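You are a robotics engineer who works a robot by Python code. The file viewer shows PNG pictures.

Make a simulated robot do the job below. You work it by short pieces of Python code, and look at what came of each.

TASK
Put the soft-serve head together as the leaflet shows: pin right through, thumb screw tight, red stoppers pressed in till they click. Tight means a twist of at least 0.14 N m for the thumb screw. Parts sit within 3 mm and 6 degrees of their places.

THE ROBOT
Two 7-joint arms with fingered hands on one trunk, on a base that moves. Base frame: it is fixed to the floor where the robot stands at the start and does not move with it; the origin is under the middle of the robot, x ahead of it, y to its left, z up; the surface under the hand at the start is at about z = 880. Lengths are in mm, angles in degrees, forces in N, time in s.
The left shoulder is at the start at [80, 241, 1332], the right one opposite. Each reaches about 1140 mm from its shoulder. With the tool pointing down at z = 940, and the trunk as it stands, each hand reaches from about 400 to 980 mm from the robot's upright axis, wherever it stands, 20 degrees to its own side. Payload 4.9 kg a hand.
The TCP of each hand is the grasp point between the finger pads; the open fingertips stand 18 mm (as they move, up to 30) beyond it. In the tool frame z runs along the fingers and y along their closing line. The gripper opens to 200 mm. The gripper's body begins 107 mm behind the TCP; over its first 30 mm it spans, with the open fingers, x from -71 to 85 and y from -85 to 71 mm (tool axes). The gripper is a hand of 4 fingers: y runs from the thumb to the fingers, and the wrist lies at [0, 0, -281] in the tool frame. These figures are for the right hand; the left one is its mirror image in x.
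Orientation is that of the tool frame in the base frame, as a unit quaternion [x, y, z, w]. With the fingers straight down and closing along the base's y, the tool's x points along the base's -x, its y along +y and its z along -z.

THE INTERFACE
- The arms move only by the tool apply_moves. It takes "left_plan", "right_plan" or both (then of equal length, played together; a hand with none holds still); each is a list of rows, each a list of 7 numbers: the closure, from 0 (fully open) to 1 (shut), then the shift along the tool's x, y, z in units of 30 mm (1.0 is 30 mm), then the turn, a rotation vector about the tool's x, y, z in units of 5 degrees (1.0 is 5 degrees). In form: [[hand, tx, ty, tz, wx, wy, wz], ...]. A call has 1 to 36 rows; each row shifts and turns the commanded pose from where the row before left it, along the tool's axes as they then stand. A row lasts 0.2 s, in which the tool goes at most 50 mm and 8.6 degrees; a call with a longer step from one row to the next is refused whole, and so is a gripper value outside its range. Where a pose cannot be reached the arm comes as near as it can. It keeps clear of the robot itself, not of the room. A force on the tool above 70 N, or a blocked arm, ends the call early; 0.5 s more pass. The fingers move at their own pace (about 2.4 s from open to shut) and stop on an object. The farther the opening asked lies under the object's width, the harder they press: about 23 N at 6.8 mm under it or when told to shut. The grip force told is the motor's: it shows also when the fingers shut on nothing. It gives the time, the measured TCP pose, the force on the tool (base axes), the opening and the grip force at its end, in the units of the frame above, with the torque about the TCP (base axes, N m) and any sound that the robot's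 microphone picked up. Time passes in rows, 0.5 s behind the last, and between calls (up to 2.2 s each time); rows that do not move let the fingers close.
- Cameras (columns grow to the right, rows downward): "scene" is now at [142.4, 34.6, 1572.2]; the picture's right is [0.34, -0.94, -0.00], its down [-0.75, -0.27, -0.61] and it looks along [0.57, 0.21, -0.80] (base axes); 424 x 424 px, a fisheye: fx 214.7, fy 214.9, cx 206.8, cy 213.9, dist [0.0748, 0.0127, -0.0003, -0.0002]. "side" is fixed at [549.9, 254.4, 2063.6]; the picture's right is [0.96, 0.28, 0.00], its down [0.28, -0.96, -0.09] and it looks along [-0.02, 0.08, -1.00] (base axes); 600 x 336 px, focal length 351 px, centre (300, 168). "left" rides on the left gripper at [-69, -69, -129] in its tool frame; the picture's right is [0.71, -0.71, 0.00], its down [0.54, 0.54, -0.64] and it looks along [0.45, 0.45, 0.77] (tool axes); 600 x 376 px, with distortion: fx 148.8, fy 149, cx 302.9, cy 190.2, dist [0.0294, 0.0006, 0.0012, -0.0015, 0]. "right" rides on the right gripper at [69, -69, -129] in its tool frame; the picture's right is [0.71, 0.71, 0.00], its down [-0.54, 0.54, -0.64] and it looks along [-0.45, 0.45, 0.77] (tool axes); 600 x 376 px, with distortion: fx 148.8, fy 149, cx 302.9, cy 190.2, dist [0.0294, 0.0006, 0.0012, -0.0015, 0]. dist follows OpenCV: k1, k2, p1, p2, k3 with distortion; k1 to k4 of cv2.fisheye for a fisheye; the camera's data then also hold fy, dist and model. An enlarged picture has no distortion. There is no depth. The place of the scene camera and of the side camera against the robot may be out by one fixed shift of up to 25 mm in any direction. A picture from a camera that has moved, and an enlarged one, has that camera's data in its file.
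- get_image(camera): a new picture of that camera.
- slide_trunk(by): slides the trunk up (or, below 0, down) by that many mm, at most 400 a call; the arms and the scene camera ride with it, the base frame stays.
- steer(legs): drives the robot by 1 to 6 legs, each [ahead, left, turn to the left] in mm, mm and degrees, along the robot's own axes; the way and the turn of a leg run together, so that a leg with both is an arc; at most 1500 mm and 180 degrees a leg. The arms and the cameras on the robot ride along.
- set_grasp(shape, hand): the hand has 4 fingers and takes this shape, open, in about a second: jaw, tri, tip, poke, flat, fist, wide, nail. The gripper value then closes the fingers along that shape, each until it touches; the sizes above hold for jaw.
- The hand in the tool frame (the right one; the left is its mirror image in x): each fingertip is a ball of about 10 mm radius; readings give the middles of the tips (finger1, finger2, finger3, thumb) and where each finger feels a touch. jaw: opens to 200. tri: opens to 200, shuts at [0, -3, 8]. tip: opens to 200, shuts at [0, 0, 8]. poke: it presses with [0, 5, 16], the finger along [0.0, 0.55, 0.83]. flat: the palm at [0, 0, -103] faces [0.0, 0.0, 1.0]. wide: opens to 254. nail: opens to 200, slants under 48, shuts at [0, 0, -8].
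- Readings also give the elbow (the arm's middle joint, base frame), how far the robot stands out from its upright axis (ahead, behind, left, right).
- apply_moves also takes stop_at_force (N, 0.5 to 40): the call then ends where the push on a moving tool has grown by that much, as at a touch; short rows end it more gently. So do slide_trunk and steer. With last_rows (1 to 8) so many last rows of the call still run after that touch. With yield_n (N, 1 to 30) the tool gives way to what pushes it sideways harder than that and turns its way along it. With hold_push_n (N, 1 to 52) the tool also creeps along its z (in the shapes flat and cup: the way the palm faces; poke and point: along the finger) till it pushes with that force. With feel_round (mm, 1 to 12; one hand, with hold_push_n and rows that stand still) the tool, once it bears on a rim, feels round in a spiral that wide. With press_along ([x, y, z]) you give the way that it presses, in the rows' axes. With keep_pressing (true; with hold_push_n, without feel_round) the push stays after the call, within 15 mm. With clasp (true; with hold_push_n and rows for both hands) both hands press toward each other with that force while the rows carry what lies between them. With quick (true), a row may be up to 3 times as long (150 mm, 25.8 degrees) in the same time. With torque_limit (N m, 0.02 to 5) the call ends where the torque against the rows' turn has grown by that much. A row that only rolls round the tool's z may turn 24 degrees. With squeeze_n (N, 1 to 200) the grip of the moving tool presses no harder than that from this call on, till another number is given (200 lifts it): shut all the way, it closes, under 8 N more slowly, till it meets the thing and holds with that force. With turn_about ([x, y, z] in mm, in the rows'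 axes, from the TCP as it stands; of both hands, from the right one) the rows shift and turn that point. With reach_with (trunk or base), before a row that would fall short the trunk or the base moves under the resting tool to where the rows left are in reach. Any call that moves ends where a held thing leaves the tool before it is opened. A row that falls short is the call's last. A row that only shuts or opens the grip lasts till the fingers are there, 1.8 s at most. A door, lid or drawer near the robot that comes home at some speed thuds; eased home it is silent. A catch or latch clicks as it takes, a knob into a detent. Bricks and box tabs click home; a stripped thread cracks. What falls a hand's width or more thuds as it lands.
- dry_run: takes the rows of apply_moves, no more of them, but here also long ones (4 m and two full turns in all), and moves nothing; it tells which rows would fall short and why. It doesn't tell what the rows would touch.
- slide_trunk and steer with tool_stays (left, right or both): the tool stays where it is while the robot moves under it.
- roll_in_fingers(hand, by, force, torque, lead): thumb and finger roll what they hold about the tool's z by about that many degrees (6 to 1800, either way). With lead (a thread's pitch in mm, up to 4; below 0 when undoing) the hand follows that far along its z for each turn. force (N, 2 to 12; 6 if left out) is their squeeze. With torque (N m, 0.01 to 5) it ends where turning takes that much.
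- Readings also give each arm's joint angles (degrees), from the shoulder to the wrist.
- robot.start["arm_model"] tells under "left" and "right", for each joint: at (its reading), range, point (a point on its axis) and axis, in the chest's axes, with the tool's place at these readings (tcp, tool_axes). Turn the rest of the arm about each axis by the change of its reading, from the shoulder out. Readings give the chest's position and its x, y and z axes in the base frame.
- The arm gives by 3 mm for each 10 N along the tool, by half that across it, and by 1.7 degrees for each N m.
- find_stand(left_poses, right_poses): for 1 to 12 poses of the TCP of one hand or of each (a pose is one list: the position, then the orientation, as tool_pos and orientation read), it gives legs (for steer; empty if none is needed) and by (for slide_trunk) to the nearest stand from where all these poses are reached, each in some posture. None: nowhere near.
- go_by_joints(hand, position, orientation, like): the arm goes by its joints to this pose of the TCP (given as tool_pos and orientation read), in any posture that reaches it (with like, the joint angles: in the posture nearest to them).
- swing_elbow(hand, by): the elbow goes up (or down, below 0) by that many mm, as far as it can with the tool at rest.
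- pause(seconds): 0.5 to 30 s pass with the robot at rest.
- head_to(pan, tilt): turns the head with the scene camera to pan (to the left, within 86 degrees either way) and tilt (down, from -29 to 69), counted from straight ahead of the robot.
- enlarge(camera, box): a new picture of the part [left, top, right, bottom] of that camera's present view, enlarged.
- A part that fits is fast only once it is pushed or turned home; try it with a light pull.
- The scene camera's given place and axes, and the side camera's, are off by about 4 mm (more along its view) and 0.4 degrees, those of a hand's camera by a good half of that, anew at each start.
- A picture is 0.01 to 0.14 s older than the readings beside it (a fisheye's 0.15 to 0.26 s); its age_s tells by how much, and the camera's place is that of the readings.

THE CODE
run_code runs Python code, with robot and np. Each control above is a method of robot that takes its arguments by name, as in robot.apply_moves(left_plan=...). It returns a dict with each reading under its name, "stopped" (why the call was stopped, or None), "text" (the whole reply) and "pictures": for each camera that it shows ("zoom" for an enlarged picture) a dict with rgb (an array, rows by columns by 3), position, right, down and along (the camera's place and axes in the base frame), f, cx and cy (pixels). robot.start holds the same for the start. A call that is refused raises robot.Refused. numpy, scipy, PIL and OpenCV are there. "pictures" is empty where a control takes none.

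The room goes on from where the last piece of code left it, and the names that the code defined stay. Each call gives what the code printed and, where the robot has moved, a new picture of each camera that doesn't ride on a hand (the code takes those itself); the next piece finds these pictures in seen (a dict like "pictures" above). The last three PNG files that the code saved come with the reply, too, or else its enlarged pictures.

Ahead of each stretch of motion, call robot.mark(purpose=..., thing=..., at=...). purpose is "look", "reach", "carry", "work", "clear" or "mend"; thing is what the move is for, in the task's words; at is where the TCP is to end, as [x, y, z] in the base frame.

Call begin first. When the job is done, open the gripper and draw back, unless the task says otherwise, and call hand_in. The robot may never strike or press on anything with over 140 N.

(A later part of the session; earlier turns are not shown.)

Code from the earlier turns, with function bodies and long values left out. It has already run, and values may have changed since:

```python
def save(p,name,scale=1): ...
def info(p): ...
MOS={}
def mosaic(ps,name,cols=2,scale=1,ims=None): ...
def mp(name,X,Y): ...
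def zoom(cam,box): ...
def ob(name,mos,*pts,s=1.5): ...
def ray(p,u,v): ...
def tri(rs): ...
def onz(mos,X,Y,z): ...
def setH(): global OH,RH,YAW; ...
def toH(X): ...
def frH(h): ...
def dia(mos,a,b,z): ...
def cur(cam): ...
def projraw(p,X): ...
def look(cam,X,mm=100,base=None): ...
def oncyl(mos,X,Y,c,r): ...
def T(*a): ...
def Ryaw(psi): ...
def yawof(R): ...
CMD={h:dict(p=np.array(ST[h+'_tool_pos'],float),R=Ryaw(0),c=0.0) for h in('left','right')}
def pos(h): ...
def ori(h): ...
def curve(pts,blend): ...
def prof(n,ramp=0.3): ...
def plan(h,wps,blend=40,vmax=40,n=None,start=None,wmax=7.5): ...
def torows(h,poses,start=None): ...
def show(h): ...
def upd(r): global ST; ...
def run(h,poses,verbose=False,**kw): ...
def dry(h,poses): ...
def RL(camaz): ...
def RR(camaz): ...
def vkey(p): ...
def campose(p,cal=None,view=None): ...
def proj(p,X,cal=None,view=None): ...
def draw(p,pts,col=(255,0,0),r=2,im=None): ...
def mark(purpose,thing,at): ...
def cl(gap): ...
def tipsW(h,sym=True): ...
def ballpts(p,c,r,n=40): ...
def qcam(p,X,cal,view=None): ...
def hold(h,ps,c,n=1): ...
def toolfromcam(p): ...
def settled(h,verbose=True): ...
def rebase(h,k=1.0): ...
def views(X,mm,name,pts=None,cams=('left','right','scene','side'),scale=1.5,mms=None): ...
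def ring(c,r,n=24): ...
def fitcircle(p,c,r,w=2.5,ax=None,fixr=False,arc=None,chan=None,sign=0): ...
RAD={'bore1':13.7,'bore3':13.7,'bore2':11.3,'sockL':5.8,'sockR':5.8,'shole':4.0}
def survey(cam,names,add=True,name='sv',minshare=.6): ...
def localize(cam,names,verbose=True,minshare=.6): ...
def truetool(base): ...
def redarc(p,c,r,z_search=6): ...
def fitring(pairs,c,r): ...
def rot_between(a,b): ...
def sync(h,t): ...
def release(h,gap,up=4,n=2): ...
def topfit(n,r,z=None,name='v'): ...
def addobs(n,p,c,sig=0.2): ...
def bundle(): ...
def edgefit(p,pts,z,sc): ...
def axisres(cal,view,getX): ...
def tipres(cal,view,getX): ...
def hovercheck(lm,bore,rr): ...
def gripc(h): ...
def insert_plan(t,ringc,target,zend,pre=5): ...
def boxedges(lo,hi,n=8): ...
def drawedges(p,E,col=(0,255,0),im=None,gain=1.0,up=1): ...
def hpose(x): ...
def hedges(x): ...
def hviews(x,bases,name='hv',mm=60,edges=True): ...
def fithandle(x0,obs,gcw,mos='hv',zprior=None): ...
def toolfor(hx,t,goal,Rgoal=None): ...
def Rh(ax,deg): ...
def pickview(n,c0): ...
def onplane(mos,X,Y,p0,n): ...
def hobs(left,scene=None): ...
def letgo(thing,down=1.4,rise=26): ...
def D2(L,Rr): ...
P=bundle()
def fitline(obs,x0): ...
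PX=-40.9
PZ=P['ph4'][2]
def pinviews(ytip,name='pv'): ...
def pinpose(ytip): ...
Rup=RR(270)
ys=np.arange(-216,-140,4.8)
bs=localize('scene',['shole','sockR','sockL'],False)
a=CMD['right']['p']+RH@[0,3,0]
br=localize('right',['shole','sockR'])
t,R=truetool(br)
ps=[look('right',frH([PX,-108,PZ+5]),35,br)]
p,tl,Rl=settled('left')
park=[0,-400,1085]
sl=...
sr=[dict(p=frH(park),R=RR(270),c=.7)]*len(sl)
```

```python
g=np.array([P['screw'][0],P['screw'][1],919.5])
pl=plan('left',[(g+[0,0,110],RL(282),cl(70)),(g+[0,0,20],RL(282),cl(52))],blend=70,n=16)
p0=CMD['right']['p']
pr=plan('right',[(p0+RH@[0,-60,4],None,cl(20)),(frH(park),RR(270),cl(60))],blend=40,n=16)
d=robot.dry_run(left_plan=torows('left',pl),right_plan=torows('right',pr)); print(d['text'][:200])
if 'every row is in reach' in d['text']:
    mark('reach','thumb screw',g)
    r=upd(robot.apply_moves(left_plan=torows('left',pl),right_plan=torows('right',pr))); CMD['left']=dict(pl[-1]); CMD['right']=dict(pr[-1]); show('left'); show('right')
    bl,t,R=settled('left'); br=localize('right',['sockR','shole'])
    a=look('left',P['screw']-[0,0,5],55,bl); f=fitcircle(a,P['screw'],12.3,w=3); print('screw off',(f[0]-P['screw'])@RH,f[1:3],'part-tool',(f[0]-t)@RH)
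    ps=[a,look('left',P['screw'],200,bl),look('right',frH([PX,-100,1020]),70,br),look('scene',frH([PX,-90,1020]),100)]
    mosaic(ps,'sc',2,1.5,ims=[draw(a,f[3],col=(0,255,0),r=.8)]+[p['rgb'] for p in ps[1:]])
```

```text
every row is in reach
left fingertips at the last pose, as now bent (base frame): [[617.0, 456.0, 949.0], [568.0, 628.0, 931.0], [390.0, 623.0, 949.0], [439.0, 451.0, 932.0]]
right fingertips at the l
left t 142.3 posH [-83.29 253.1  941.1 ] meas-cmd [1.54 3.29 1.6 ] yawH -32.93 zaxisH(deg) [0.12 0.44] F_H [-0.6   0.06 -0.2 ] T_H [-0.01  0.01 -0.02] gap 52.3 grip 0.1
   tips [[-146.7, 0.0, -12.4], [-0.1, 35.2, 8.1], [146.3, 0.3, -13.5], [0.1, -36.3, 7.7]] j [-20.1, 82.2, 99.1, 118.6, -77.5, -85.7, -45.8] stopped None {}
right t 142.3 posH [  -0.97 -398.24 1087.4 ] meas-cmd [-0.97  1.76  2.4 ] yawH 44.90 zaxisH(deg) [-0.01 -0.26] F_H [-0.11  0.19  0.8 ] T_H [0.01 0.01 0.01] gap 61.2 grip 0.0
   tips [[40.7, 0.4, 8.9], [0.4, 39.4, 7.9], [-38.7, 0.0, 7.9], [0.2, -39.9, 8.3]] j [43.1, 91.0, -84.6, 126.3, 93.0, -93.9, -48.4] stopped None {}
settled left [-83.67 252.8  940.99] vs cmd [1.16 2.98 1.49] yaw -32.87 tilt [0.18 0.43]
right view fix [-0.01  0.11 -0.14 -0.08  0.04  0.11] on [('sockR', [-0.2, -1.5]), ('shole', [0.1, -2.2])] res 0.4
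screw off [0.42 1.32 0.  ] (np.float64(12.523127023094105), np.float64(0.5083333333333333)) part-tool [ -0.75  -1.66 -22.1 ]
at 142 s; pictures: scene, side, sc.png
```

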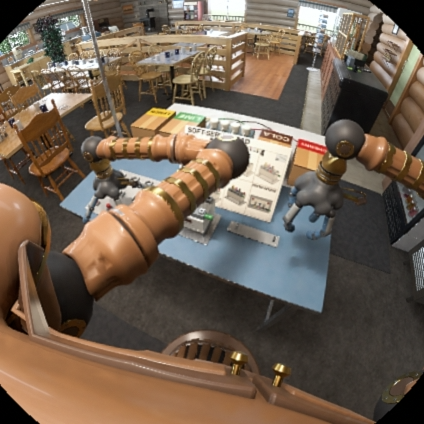

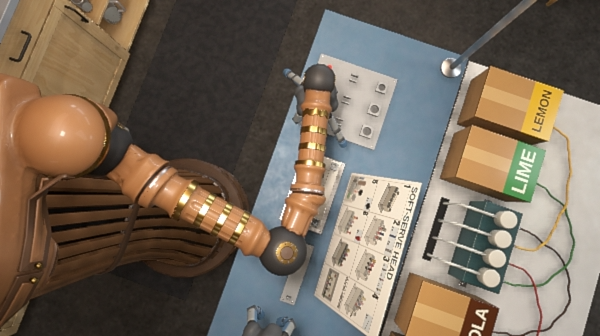

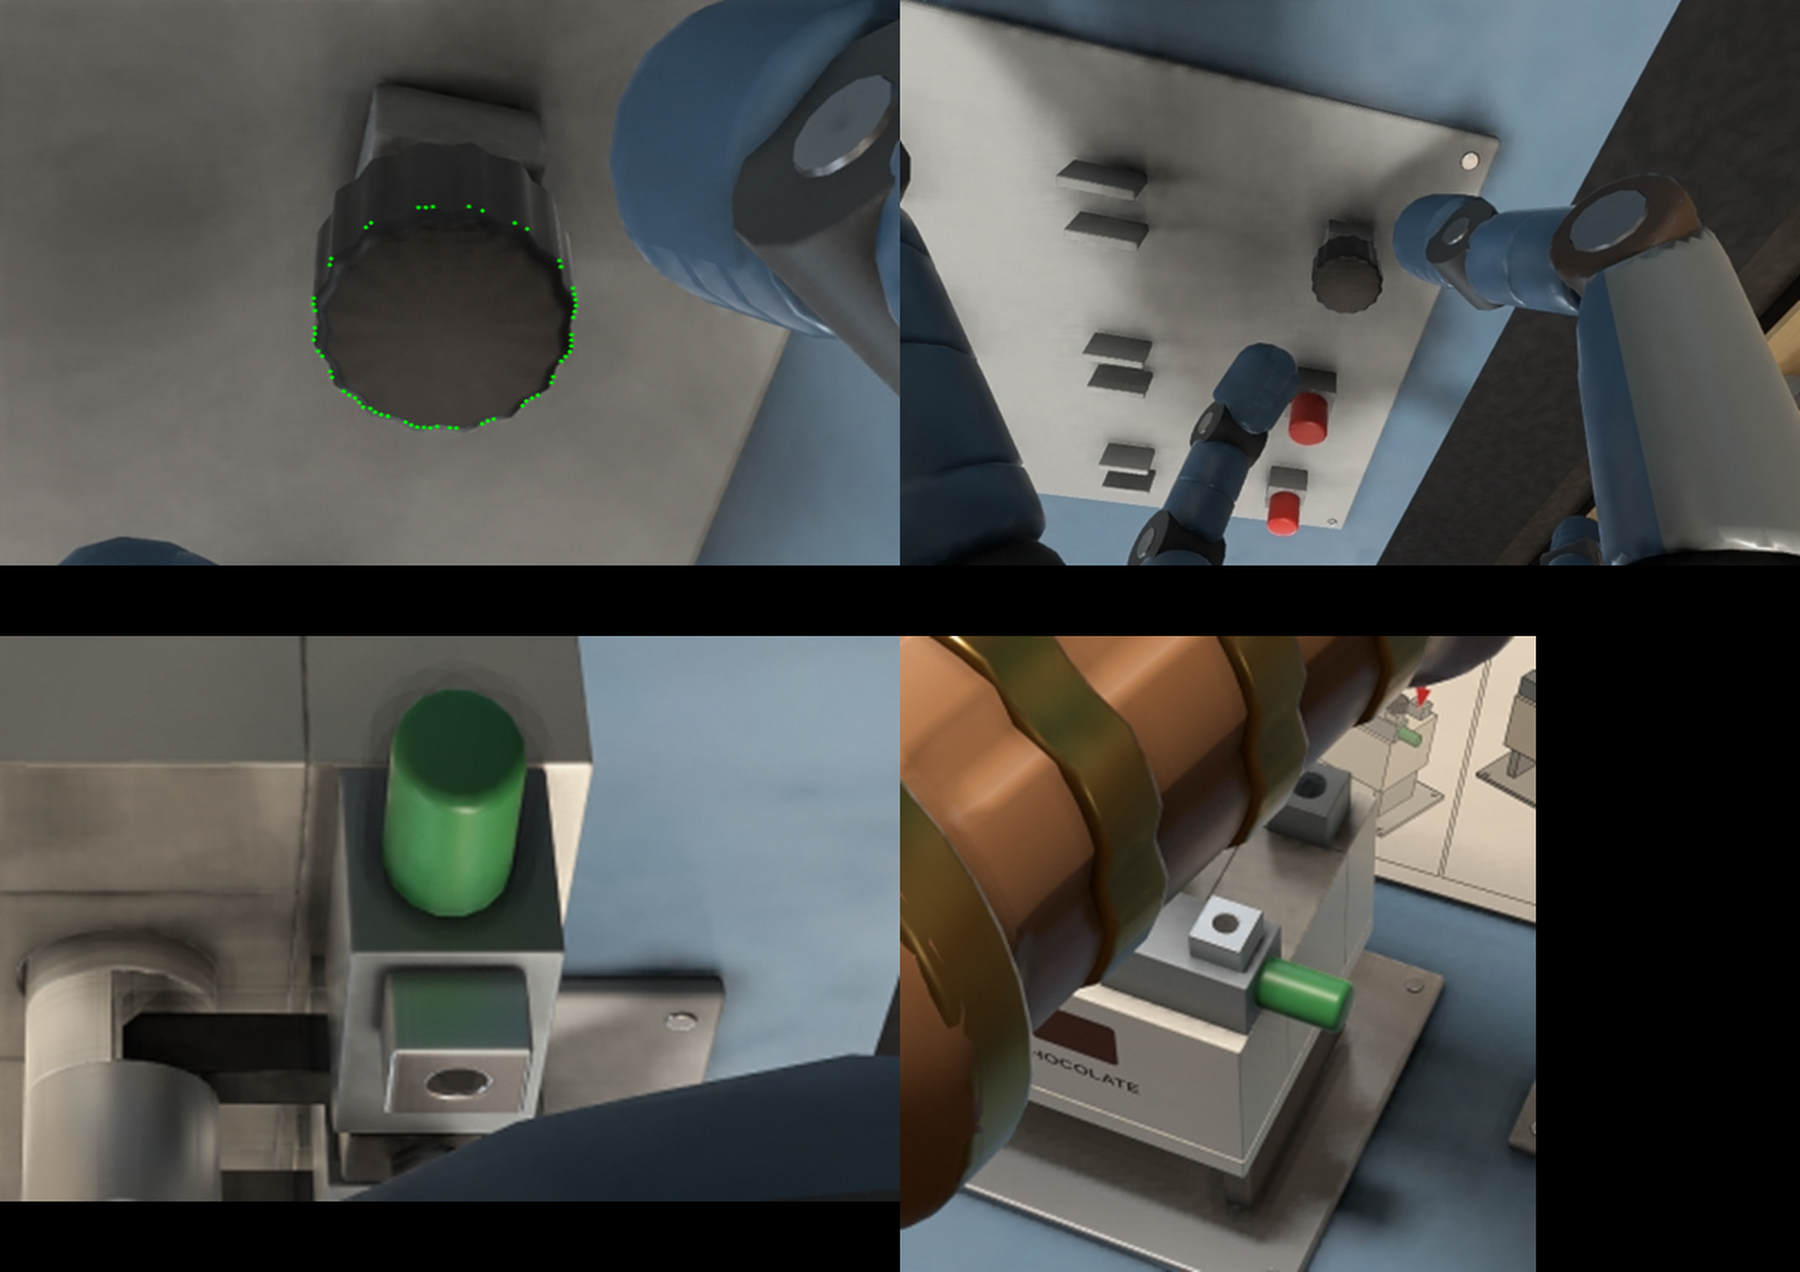

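```python
print(oncyl('sc',445,143,f[0],12.7),oncyl('sc',447,207,f[0],12.7),'holder top',toH(onz('sc',379,106,899)),toH(onz('sc',379,106,897)))
sync('left',t-RH@[0.2,0.5,0.3]); g=np.array([f[0][0],f[0][1],919.3])
mark('reach','thumb screw',g)
ps=plan('left',[(g+[0,0,8],None,cl(44)),(g,None,cl(38))],blend=6,n=5); run('left',ps)
bl,t,R=settled('left'); a=look('left',P['screw']-[0,0,5],55,bl); f=fitcircle(a,f[0],12.5,w=3); print('part-tool',(f[0]-t)@RH,(f[0]-t)@R,f[1:3])
mosaic([a],'sc',1,1.5,ims=[draw(a,f[3],col=(0,255,0),r=.8)])
```

```text
(np.float64(281.7), np.float64(907.3), np.True_) (np.float64(281.4), np.float64(919.7), np.True_) holder top [-75.55 240.26 899.  ] [-75.71 241.22 897.  ]
left t 143.7 posH [-84.   251.56 918.9 ] meas-cmd [ 0.42  0.43 -0.4 ] yawH -32.93 zaxisH(deg) [0.12 0.44] F_H [-0.4  -0.02 -0.9 ] T_H [-0.02 -0.   -0.02] gap 40.6 grip 11.2
   tips [[-139.7, -0.5, -7.7], [-0.3, 20.3, 3.0], [142.3, 0.4, -10.0], [-0.2, -21.4, 4.1]] j [-20.3, 81.3, 101.2, 118.2, -75.8, -84.2, -45.8] stopped None {'left_touch': [None, [-1.4, 11.4, 2.8], None, [-0.4, -12.5, 4.6]]}
settled left [-84.87 250.11 920.51] vs cmd [-0.45 -1.02  1.21] yaw -32.85 tilt [0.08 0.43]
part-tool [-0.13  0.3  -1.63] [0.27 0.18 1.63] (np.float64(12.687808522655574), np.float64(0.4666666666666667))
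at 144 s; pictures: scene, side, sc.png
```

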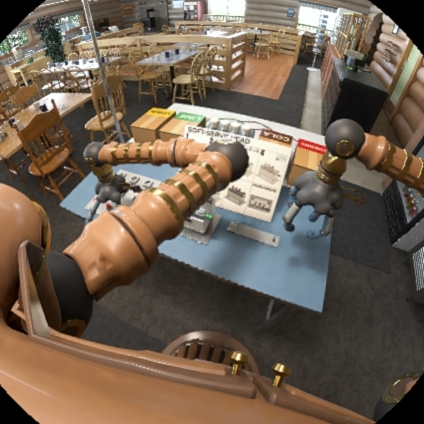

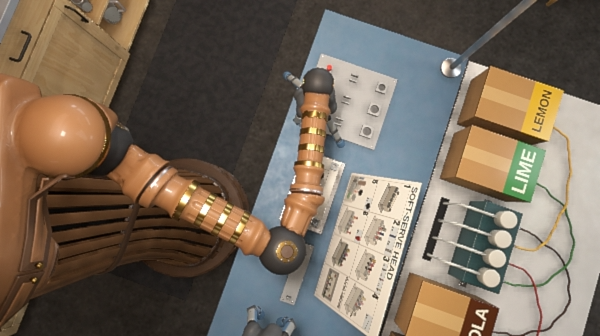

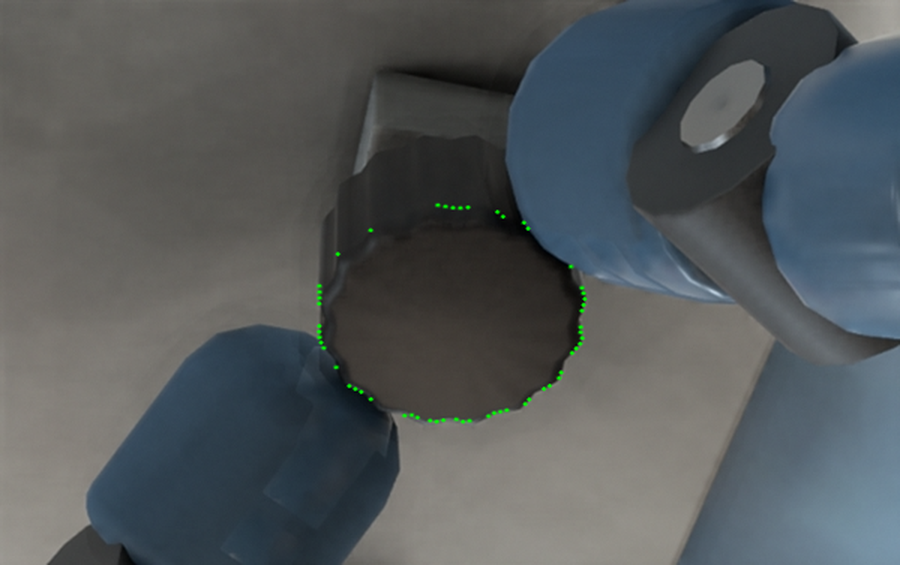

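```python
ps=[dict(CMD['left'],c=cl(20))]*2; run('left',ps,squeeze_n=12)
bl,t,R=settled('left'); a=look('left',P['screw']-[0,0,5],55,bl); b=look('left',P['screw']-[0,0,5],200,bl)
mosaic([a,b],'sc',2,1.5,ims=[draw(a,ring(f[0],12.6,40),col=(0,255,0),r=.8),b['rgb']])
```

```text
left t 144.8 posH [-84.   251.56 919.2 ] meas-cmd [ 0.42  0.43 -0.1 ] yawH -32.93 zaxisH(deg) [0.12 0.44] F_H [ 0.21 -0.09  1.6 ] T_H [ 0.   -0.02  0.02] gap 32.8 grip 11.7
   tips [[-128.1, 0.0, -0.6], [-0.4, 19.2, 3.1], [118.2, 0.3, 4.6], [-0.1, -20.1, 5.3]] j [-20.3, 81.3, 101.2, 118.2, -75.8, -84.2, -45.8] stopped None {'left_mean force': [0.17, -0.18, 0.37], 'left_touch': [None, [-1.5, 11.3, 3.6], None, [-0.1, -13.3, 5.2]], 'right_mean force': [0.05, 0.34, -0.24]}
settled left [-84.92 250.   920.9 ] vs cmd [-0.5  -1.14  1.6 ] yaw -32.85 tilt [0.1  0.42]
at 145 s; pictures: scene, side, sc.png
```

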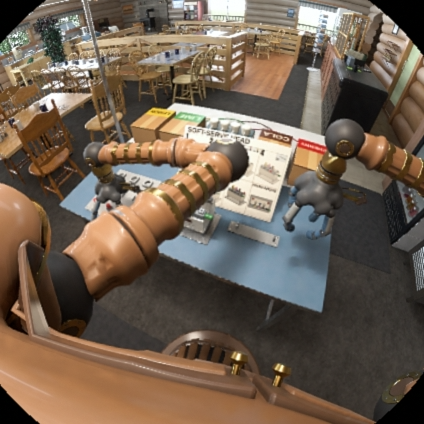

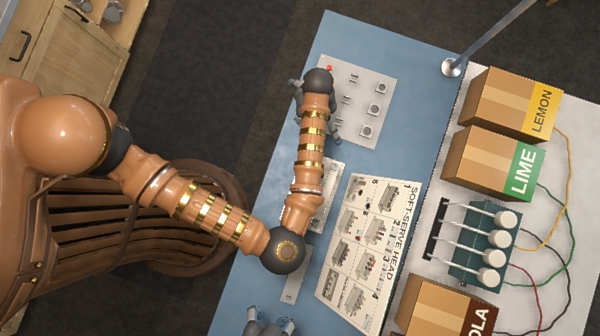

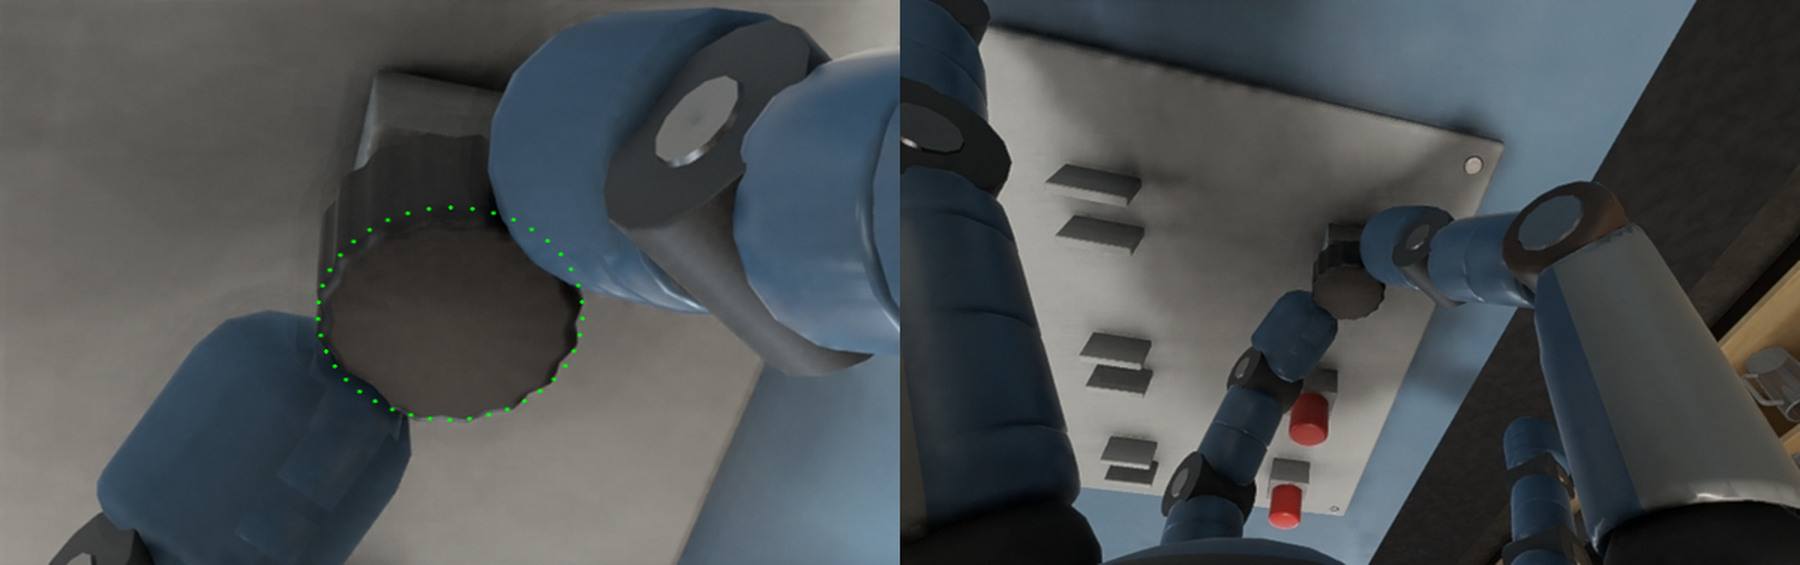

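```python
p0=CMD['left']['p']; g=p0-[0,0,3.6]
mark('mend','thumb screw',g)
ps=[dict(CMD['left'],c=cl(44)),dict(CMD['left'],p=g,c=cl(44)),dict(CMD['left'],p=g,c=cl(44)),dict(CMD['left'],p=g,c=cl(18)),dict(CMD['left'],p=g,c=cl(18)),dict(CMD['left'],p=g,c=cl(18))]
r=run('left',ps,squeeze_n=12)
bl,t,R=settled('left'); a=look('left',P['screw']-[0,0,5],55,bl); b=look('left',P['screw']-[0,0,5],200,bl)
mosaic([a,b],'sc',2,1.5,ims=[draw(a,ring(f[0],12.6,40),col=(0,255,0),r=.8),b['rgb']])
```

```text
left t 148.0 posH [-84.35 250.64 916.7 ] meas-cmd [ 0.07 -0.49  1.  ] yawH -32.93 zaxisH(deg) [0.12 0.44] F_H [ 0.24 -0.69 -0.4 ] T_H [0.03 0.02 0.04] gap 25.6 grip 11.8
   tips [[-123.7, -0.1, 1.5], [0.5, 18.3, 5.5], [129.1, -0.4, 0.9], [0.3, -20.0, 7.5]] j [-20.2, 81.0, 101.5, 118.0, -75.4, -84.1, -45.7] stopped None {'left_mean force': [-0.01, -0.1, -0.14], 'left_touch': [None, [-1.3, 11.6, 7.0], None, [0.3, -13.2, 7.5]], 'right_mean force': [0.04, 0.01, -0.12]}
settled left [-85.83 249.75 916.38] vs cmd [-1.41 -1.38  0.68] yaw -32.77 tilt [0.06 0.34]
at 148 s; pictures: scene, side, sc.png
```

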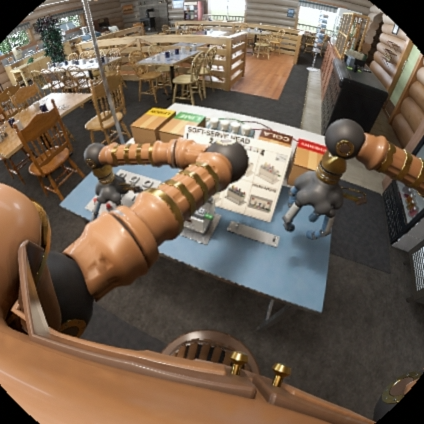

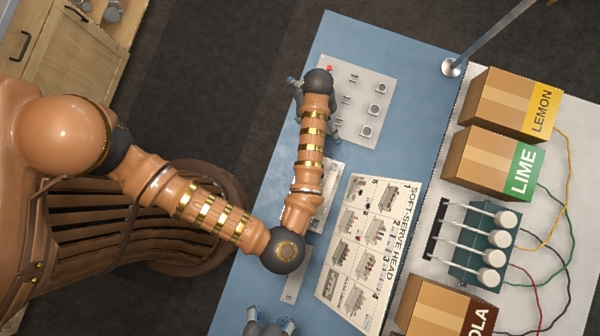

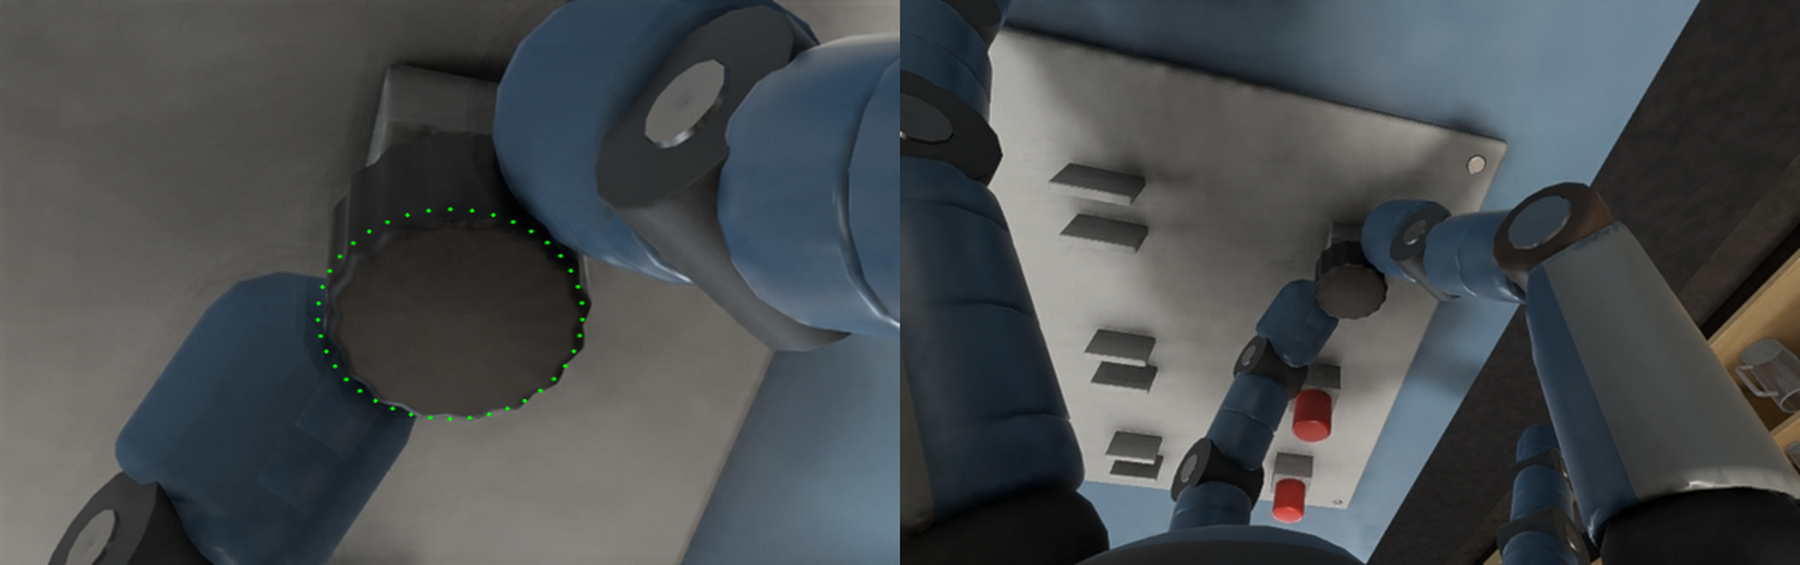

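```python
p0=CMD['left']['p']; sh=toH(P['shole']); tgt=frH([sh[0],sh[1]+0.5,1071])
mark('carry','thumb screw',tgt)
ps=plan('left',[(p0+[0,0,35],None,None),(frH([-95,235,1135]),RL(275),None),(frH([sh[0]-3,sh[1],1135]),RL(262),None),(tgt,RL(262),None)],blend=[12,80,35],vmax=34)
print(len(ps)); run('left',ps)
bl=localize('left',['sockR']); br=localize('right',['sockR','shole']); bs=localize('scene',['shole','sockR','sockL'])
t,R=truetool(bl); print('tool',toH(t))
c0=frH([sh[0],sh[1],1048])
ps=[look('left',c0,60,bl),look('right',c0,55,br),look('scene',c0,100,bs)]
ax=frH([[sh[0],sh[1],z] for z in(1036.4,1041,1046,1051,1056,1061)])
mosaic(ps,'sv',2,1.5,ims=[draw(p,np.r_[ax,ring(P['shole'],4,16)],r=.6) for p in ps])
```

```text
23
left t 153.6 posH [ -38.13  -92.41 1069.4 ] meas-cmd [ 2.86 -0.07 -1.6 ] yawH -52.77 zaxisH(deg) [0. 0.] F_H [-0.23  0.49  0.6 ] T_H [ 0.   -0.02  0.02] gap 25.6 grip 12.1
   tips [[-116.5, 0.4, 6.0], [-0.7, 18.8, 6.8], [114.7, -0.4, 6.4], [0.3, -20.0, 7.5]] j [-67.3, 86.0, 84.1, 131.8, -90.0, -96.7, -30.4] stopped None {'left_touch': [None, [-0.5, 11.2, 6.6], None, [0.7, -12.6, 7.3]]}
left view fix [ 0.02 -0.38 -0.05  0.11  0.    0.04] on [('sockR', [0.4, 1.0])] res 0.1
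right no landmarks
scene view fix [-0.   -0.01 -0.    0.01 -0.    0.  ] on [('sockL', [-0.2, -0.2])] res 0.0
tool [ -38.46  -92.13 1069.22]
at 154 s; pictures: scene, side, sv.png
```

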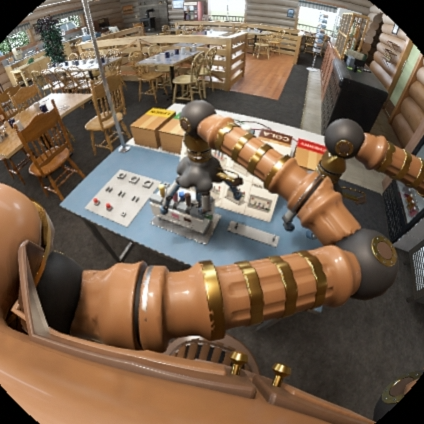

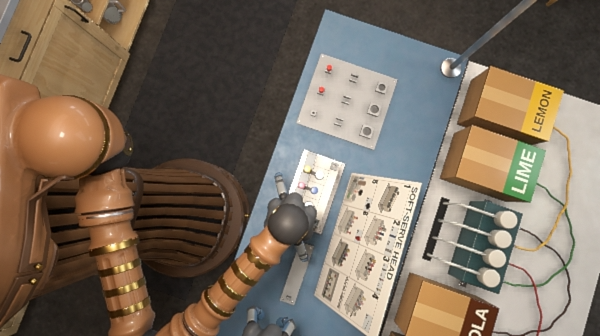

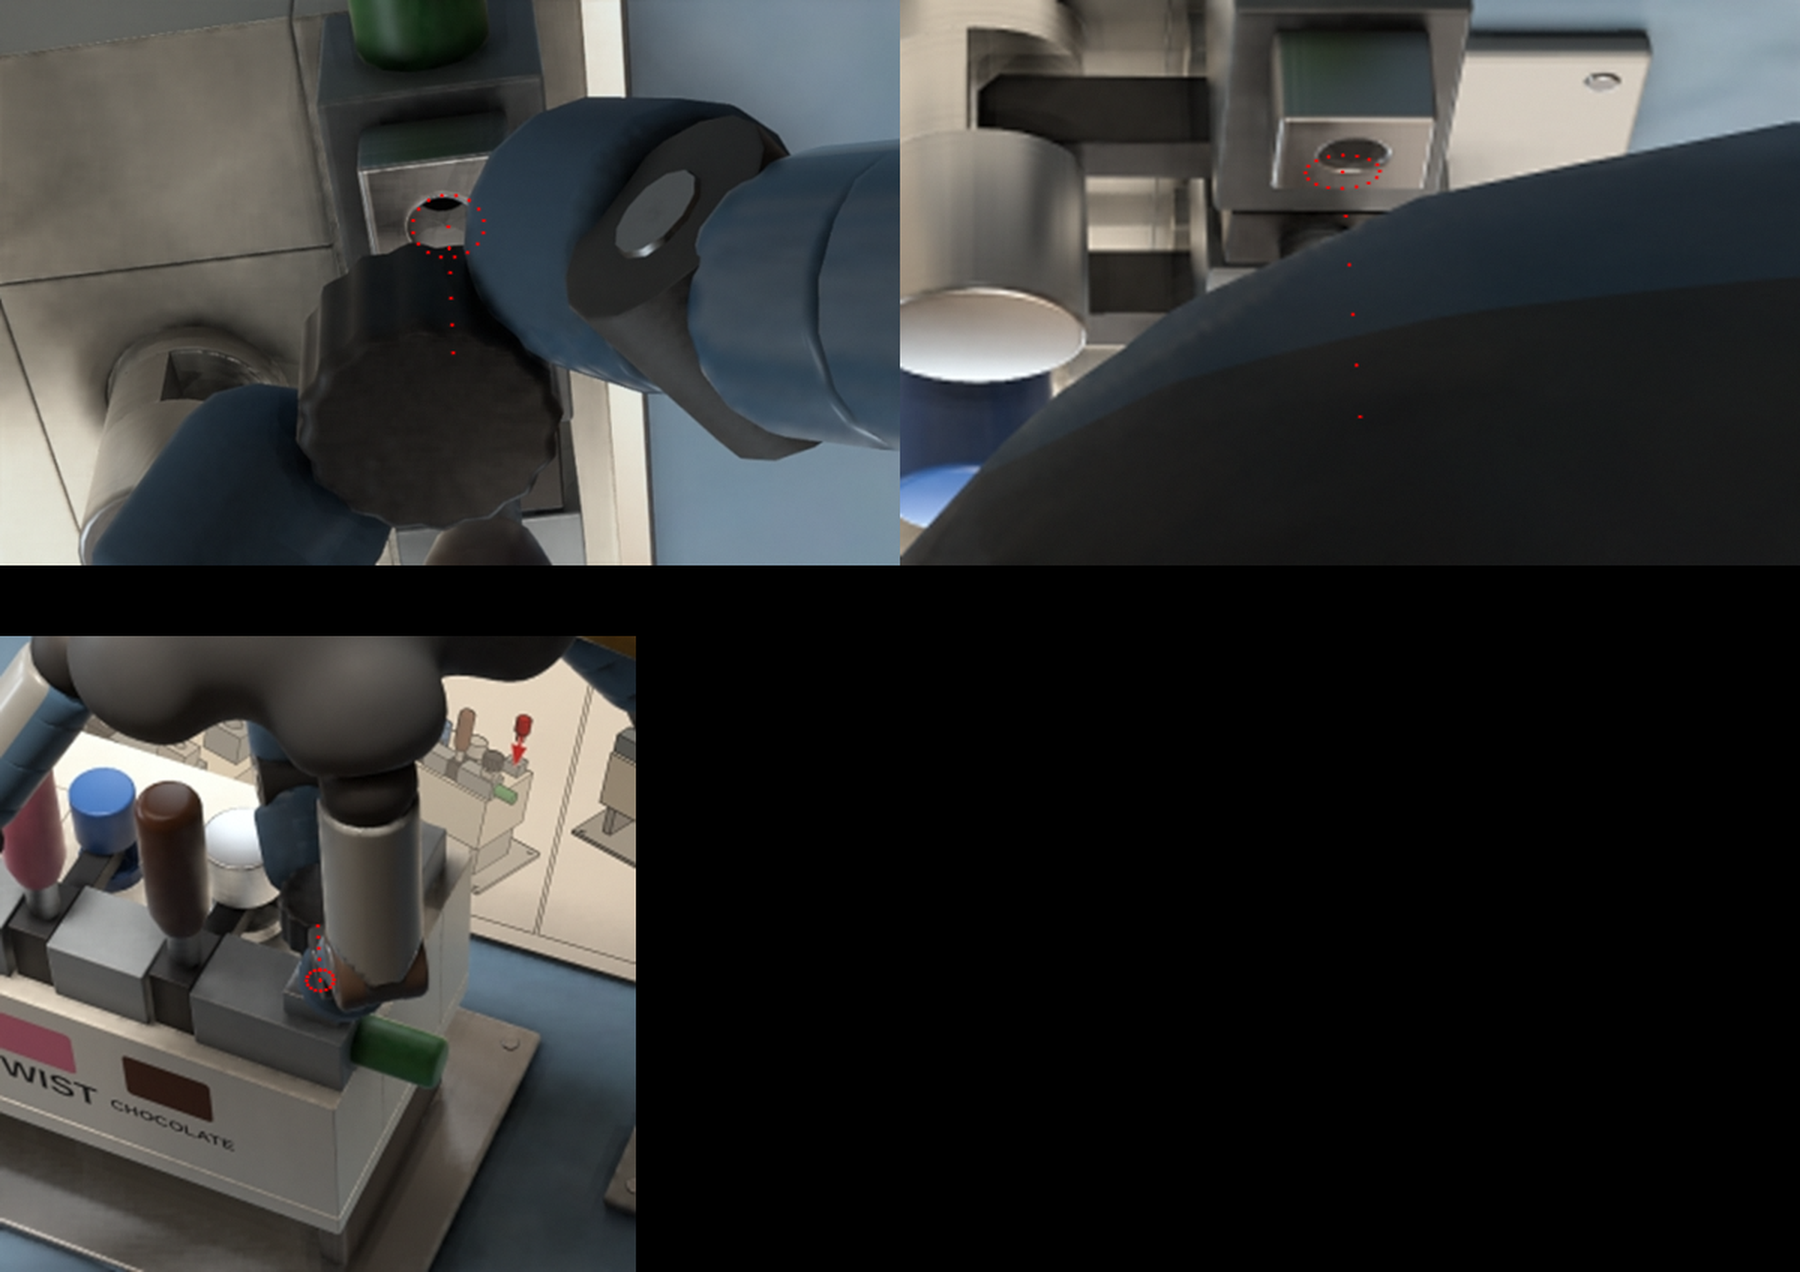

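```python
pa=MOS['sv']['ps'][0]
hole=onz('sv',443,224,P['shole'][2]); print('hole as seen',toH(hole))
for dz in(1.5,2.5,3.5):
    c_,r_,e=edgefit(pa,[(297,430),(562,425),(430,528),(430,333),(335,497),(527,492),(345,358),(520,355)],t[2]+dz,1.5); print(dz,toH(c_),r_,e)
c_,r_,e=edgefit(pa,[(297,430),(562,425),(430,528),(430,333),(335,497),(527,492),(345,358),(520,355)],t[2]+2.5,1.5)
cb,rb,e=edgefit(pa,[(305,315),(325,284),(357,262),(408,245),(462,247)],t[2]+2.5-12.4,1.5); print('bottom',toH(cb),rb)
gcw=t+R@np.array([0,-0.6,7]); print('pinch',toH(gcw))
```

```text
hole as seen [ -40.49  -93.18 1036.39]
1.5 [ -38.29  -90.29 1070.72] 12.264160066802528 0.5950740166508179
2.5 [ -38.37  -91.06 1071.72] 12.167927984066143 0.590404702194947
3.5 [ -38.46  -91.82 1072.72] 12.071695901335179 0.5857353877761273
bottom [ -38.33  -91.34 1059.32] 13.370247944563532
pinch [ -38.94  -92.5  1062.22]
at 154 s; pictures: none, as the robot has not moved
```

```python
sync('left',t); a=t+RH@[-1.8,-1.2,-2]
mark('carry','thumb screw',a-[0,0,14])
ps=plan('left',[(a,None,None)],n=2)+[dict(CMD['left'],p=a-[0,0,2.5*(k+1)]) for k in range(9)]
run('left',ps,stop_at_force=3)
RAD['hb']=0
def screwviews(name='sv'):
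    bl=localize('left',['sockR']); br=cur('right'); bs=localize('scene',['sockR','sockL'],False)
    t,R=truetool(bl); print('tool',toH(t))
    ps=[look('left',c0,60,bl),look('right',frH([sh[0],sh[1],1040]),40,br),look('scene',c0,100,bs)]
    mosaic(ps,name,2,1.5,ims=[(255*(np.asarray(p['rgb'])/255.)**.7).astype(np.uint8) for p in ps]); return t,R
t,R=screwviews()
```

```text
left t 155.8 posH [ -39.81  -92.81 1058.  ] meas-cmd [0. 0. 0.] yawH -52.77 zaxisH(deg) [0.1  0.21] F_H [ 2.5   3.46 -0.6 ] T_H [ 0.04 -0.04 -0.01] gap 25.2 grip 11.9
   tips [[-116.5, 0.4, 6.0], [-0.7, 18.8, 6.8], [114.7, -0.4, 6.4], [-0.1, -19.1, 6.0]] j [-67.8, 85.0, 85.4, 132.2, -88.4, -96.3, -30.2] stopped stopped in row 8 (left hand): the force on the tool changed by as much as was asked; the commanded pose now lies on the row's line, as far along as the tool got {'left_touch': [None, [-0.1, 10.9, 6.0], None, [0.2, -12.6, 6.0]]}
left view fix [ 0.41 -0.39  0.1   0.11  0.12  0.05] on [('sockR', [1.3, 0.8])] res 0.1
tool [ -40.47  -93.85 1057.62]
at 156 s; pictures: scene, side, sv.png
```

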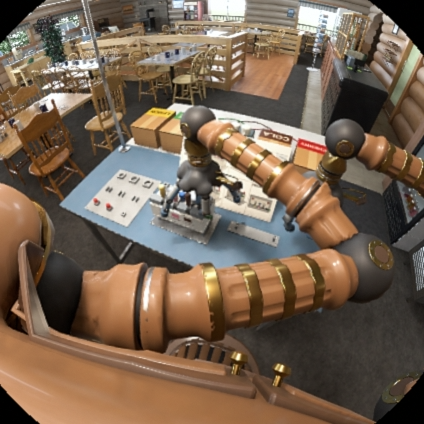

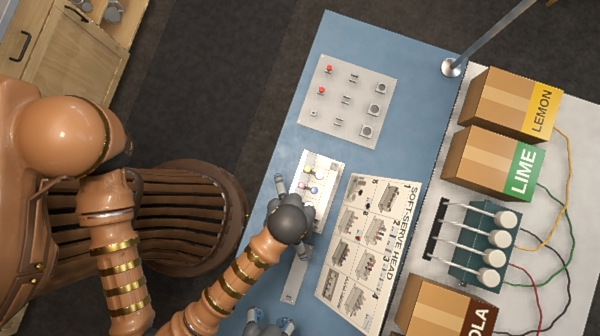

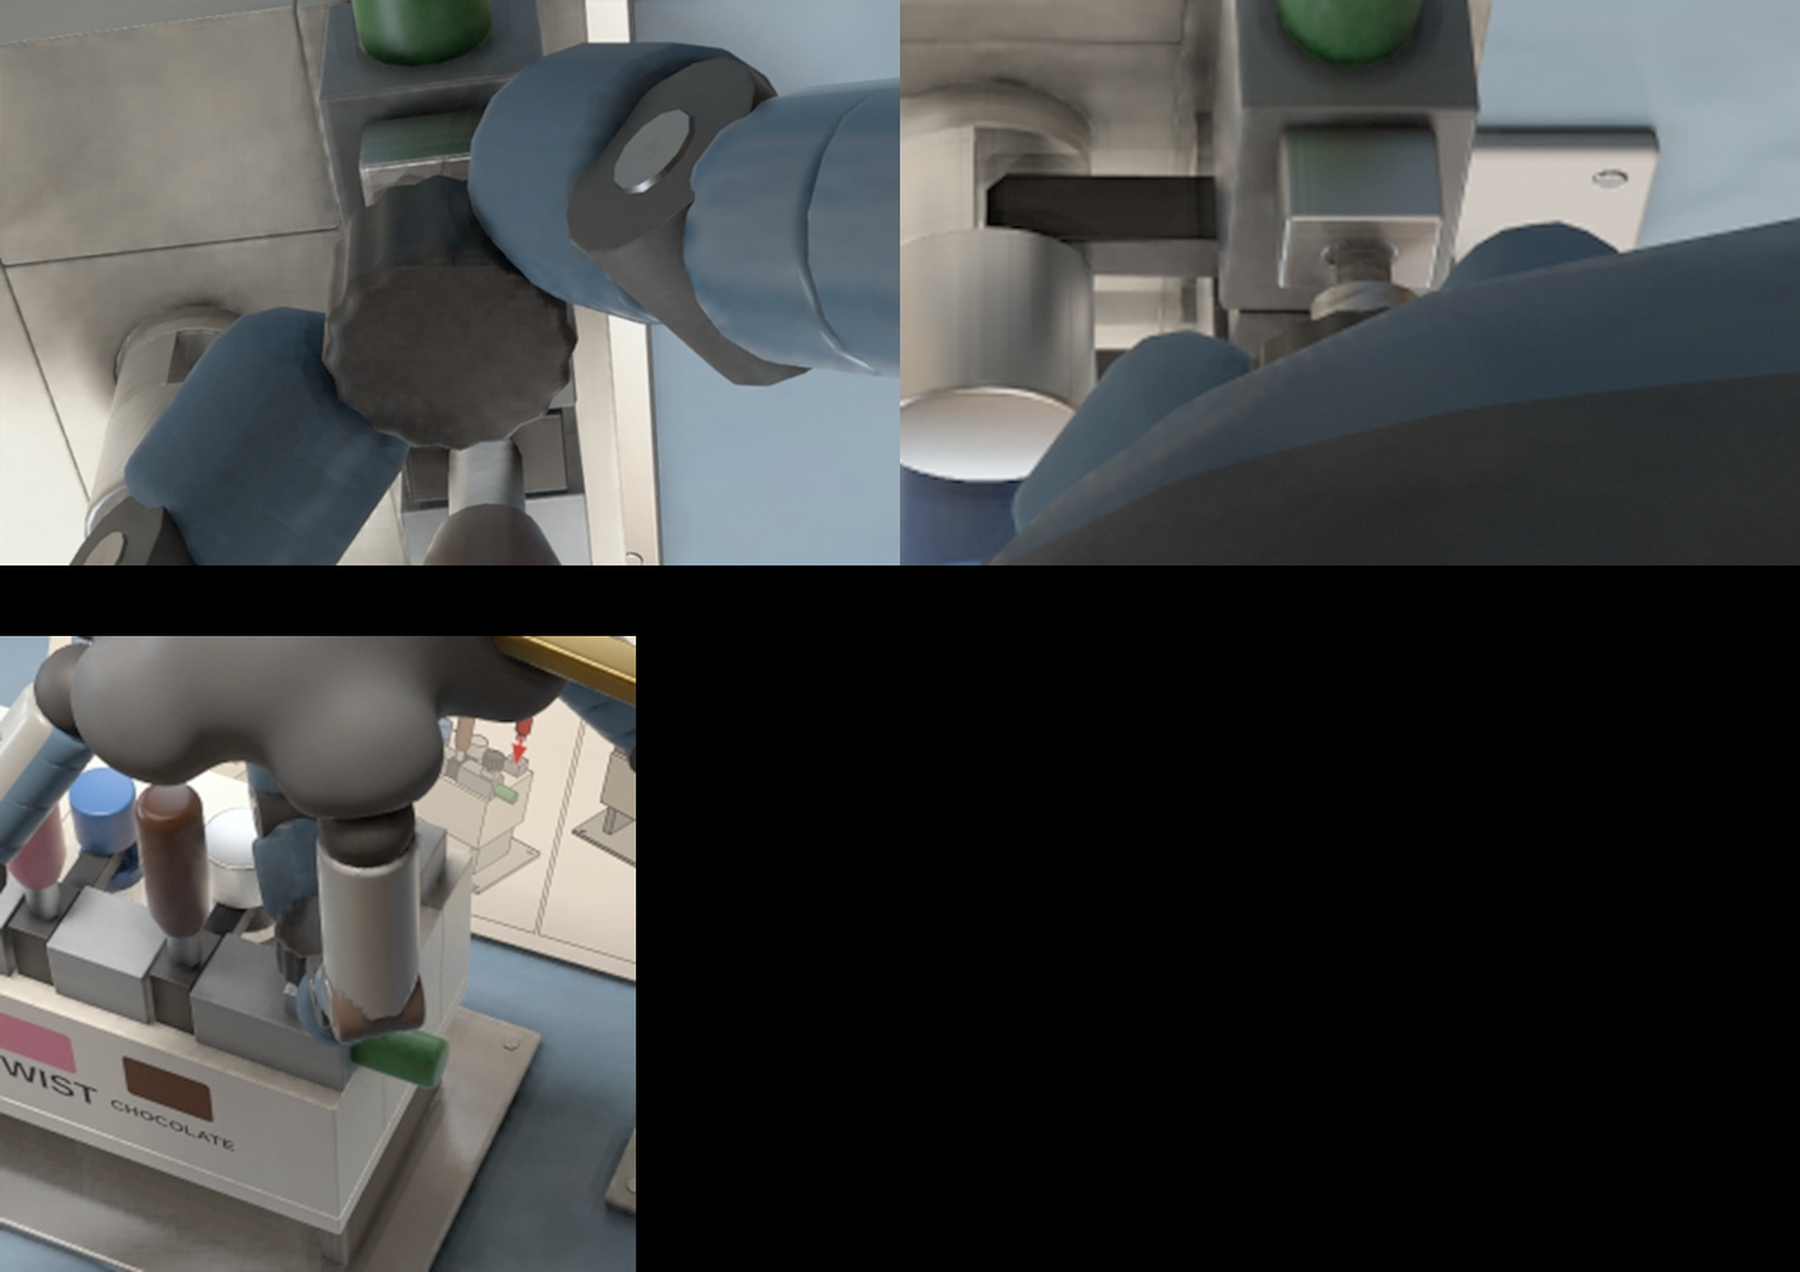

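```python
t,R=screwviews()
print(toH(t), toH(pos('left')), np.degrees(R[:,2]@RH)[:2], sh)
```

```text
left view fix [ 0.41 -0.39  0.1   0.11  0.12  0.05] on [('sockR', [1.3, 0.8])] res 0.1
tool [ -40.47  -93.84 1057.62]
[ -40.47  -93.84 1057.62] [ -39.81  -92.81 1058.  ] [-0.14  0.09] [ -40.99  -92.84 1036.39]
at 156 s; pictures: sv.png
```

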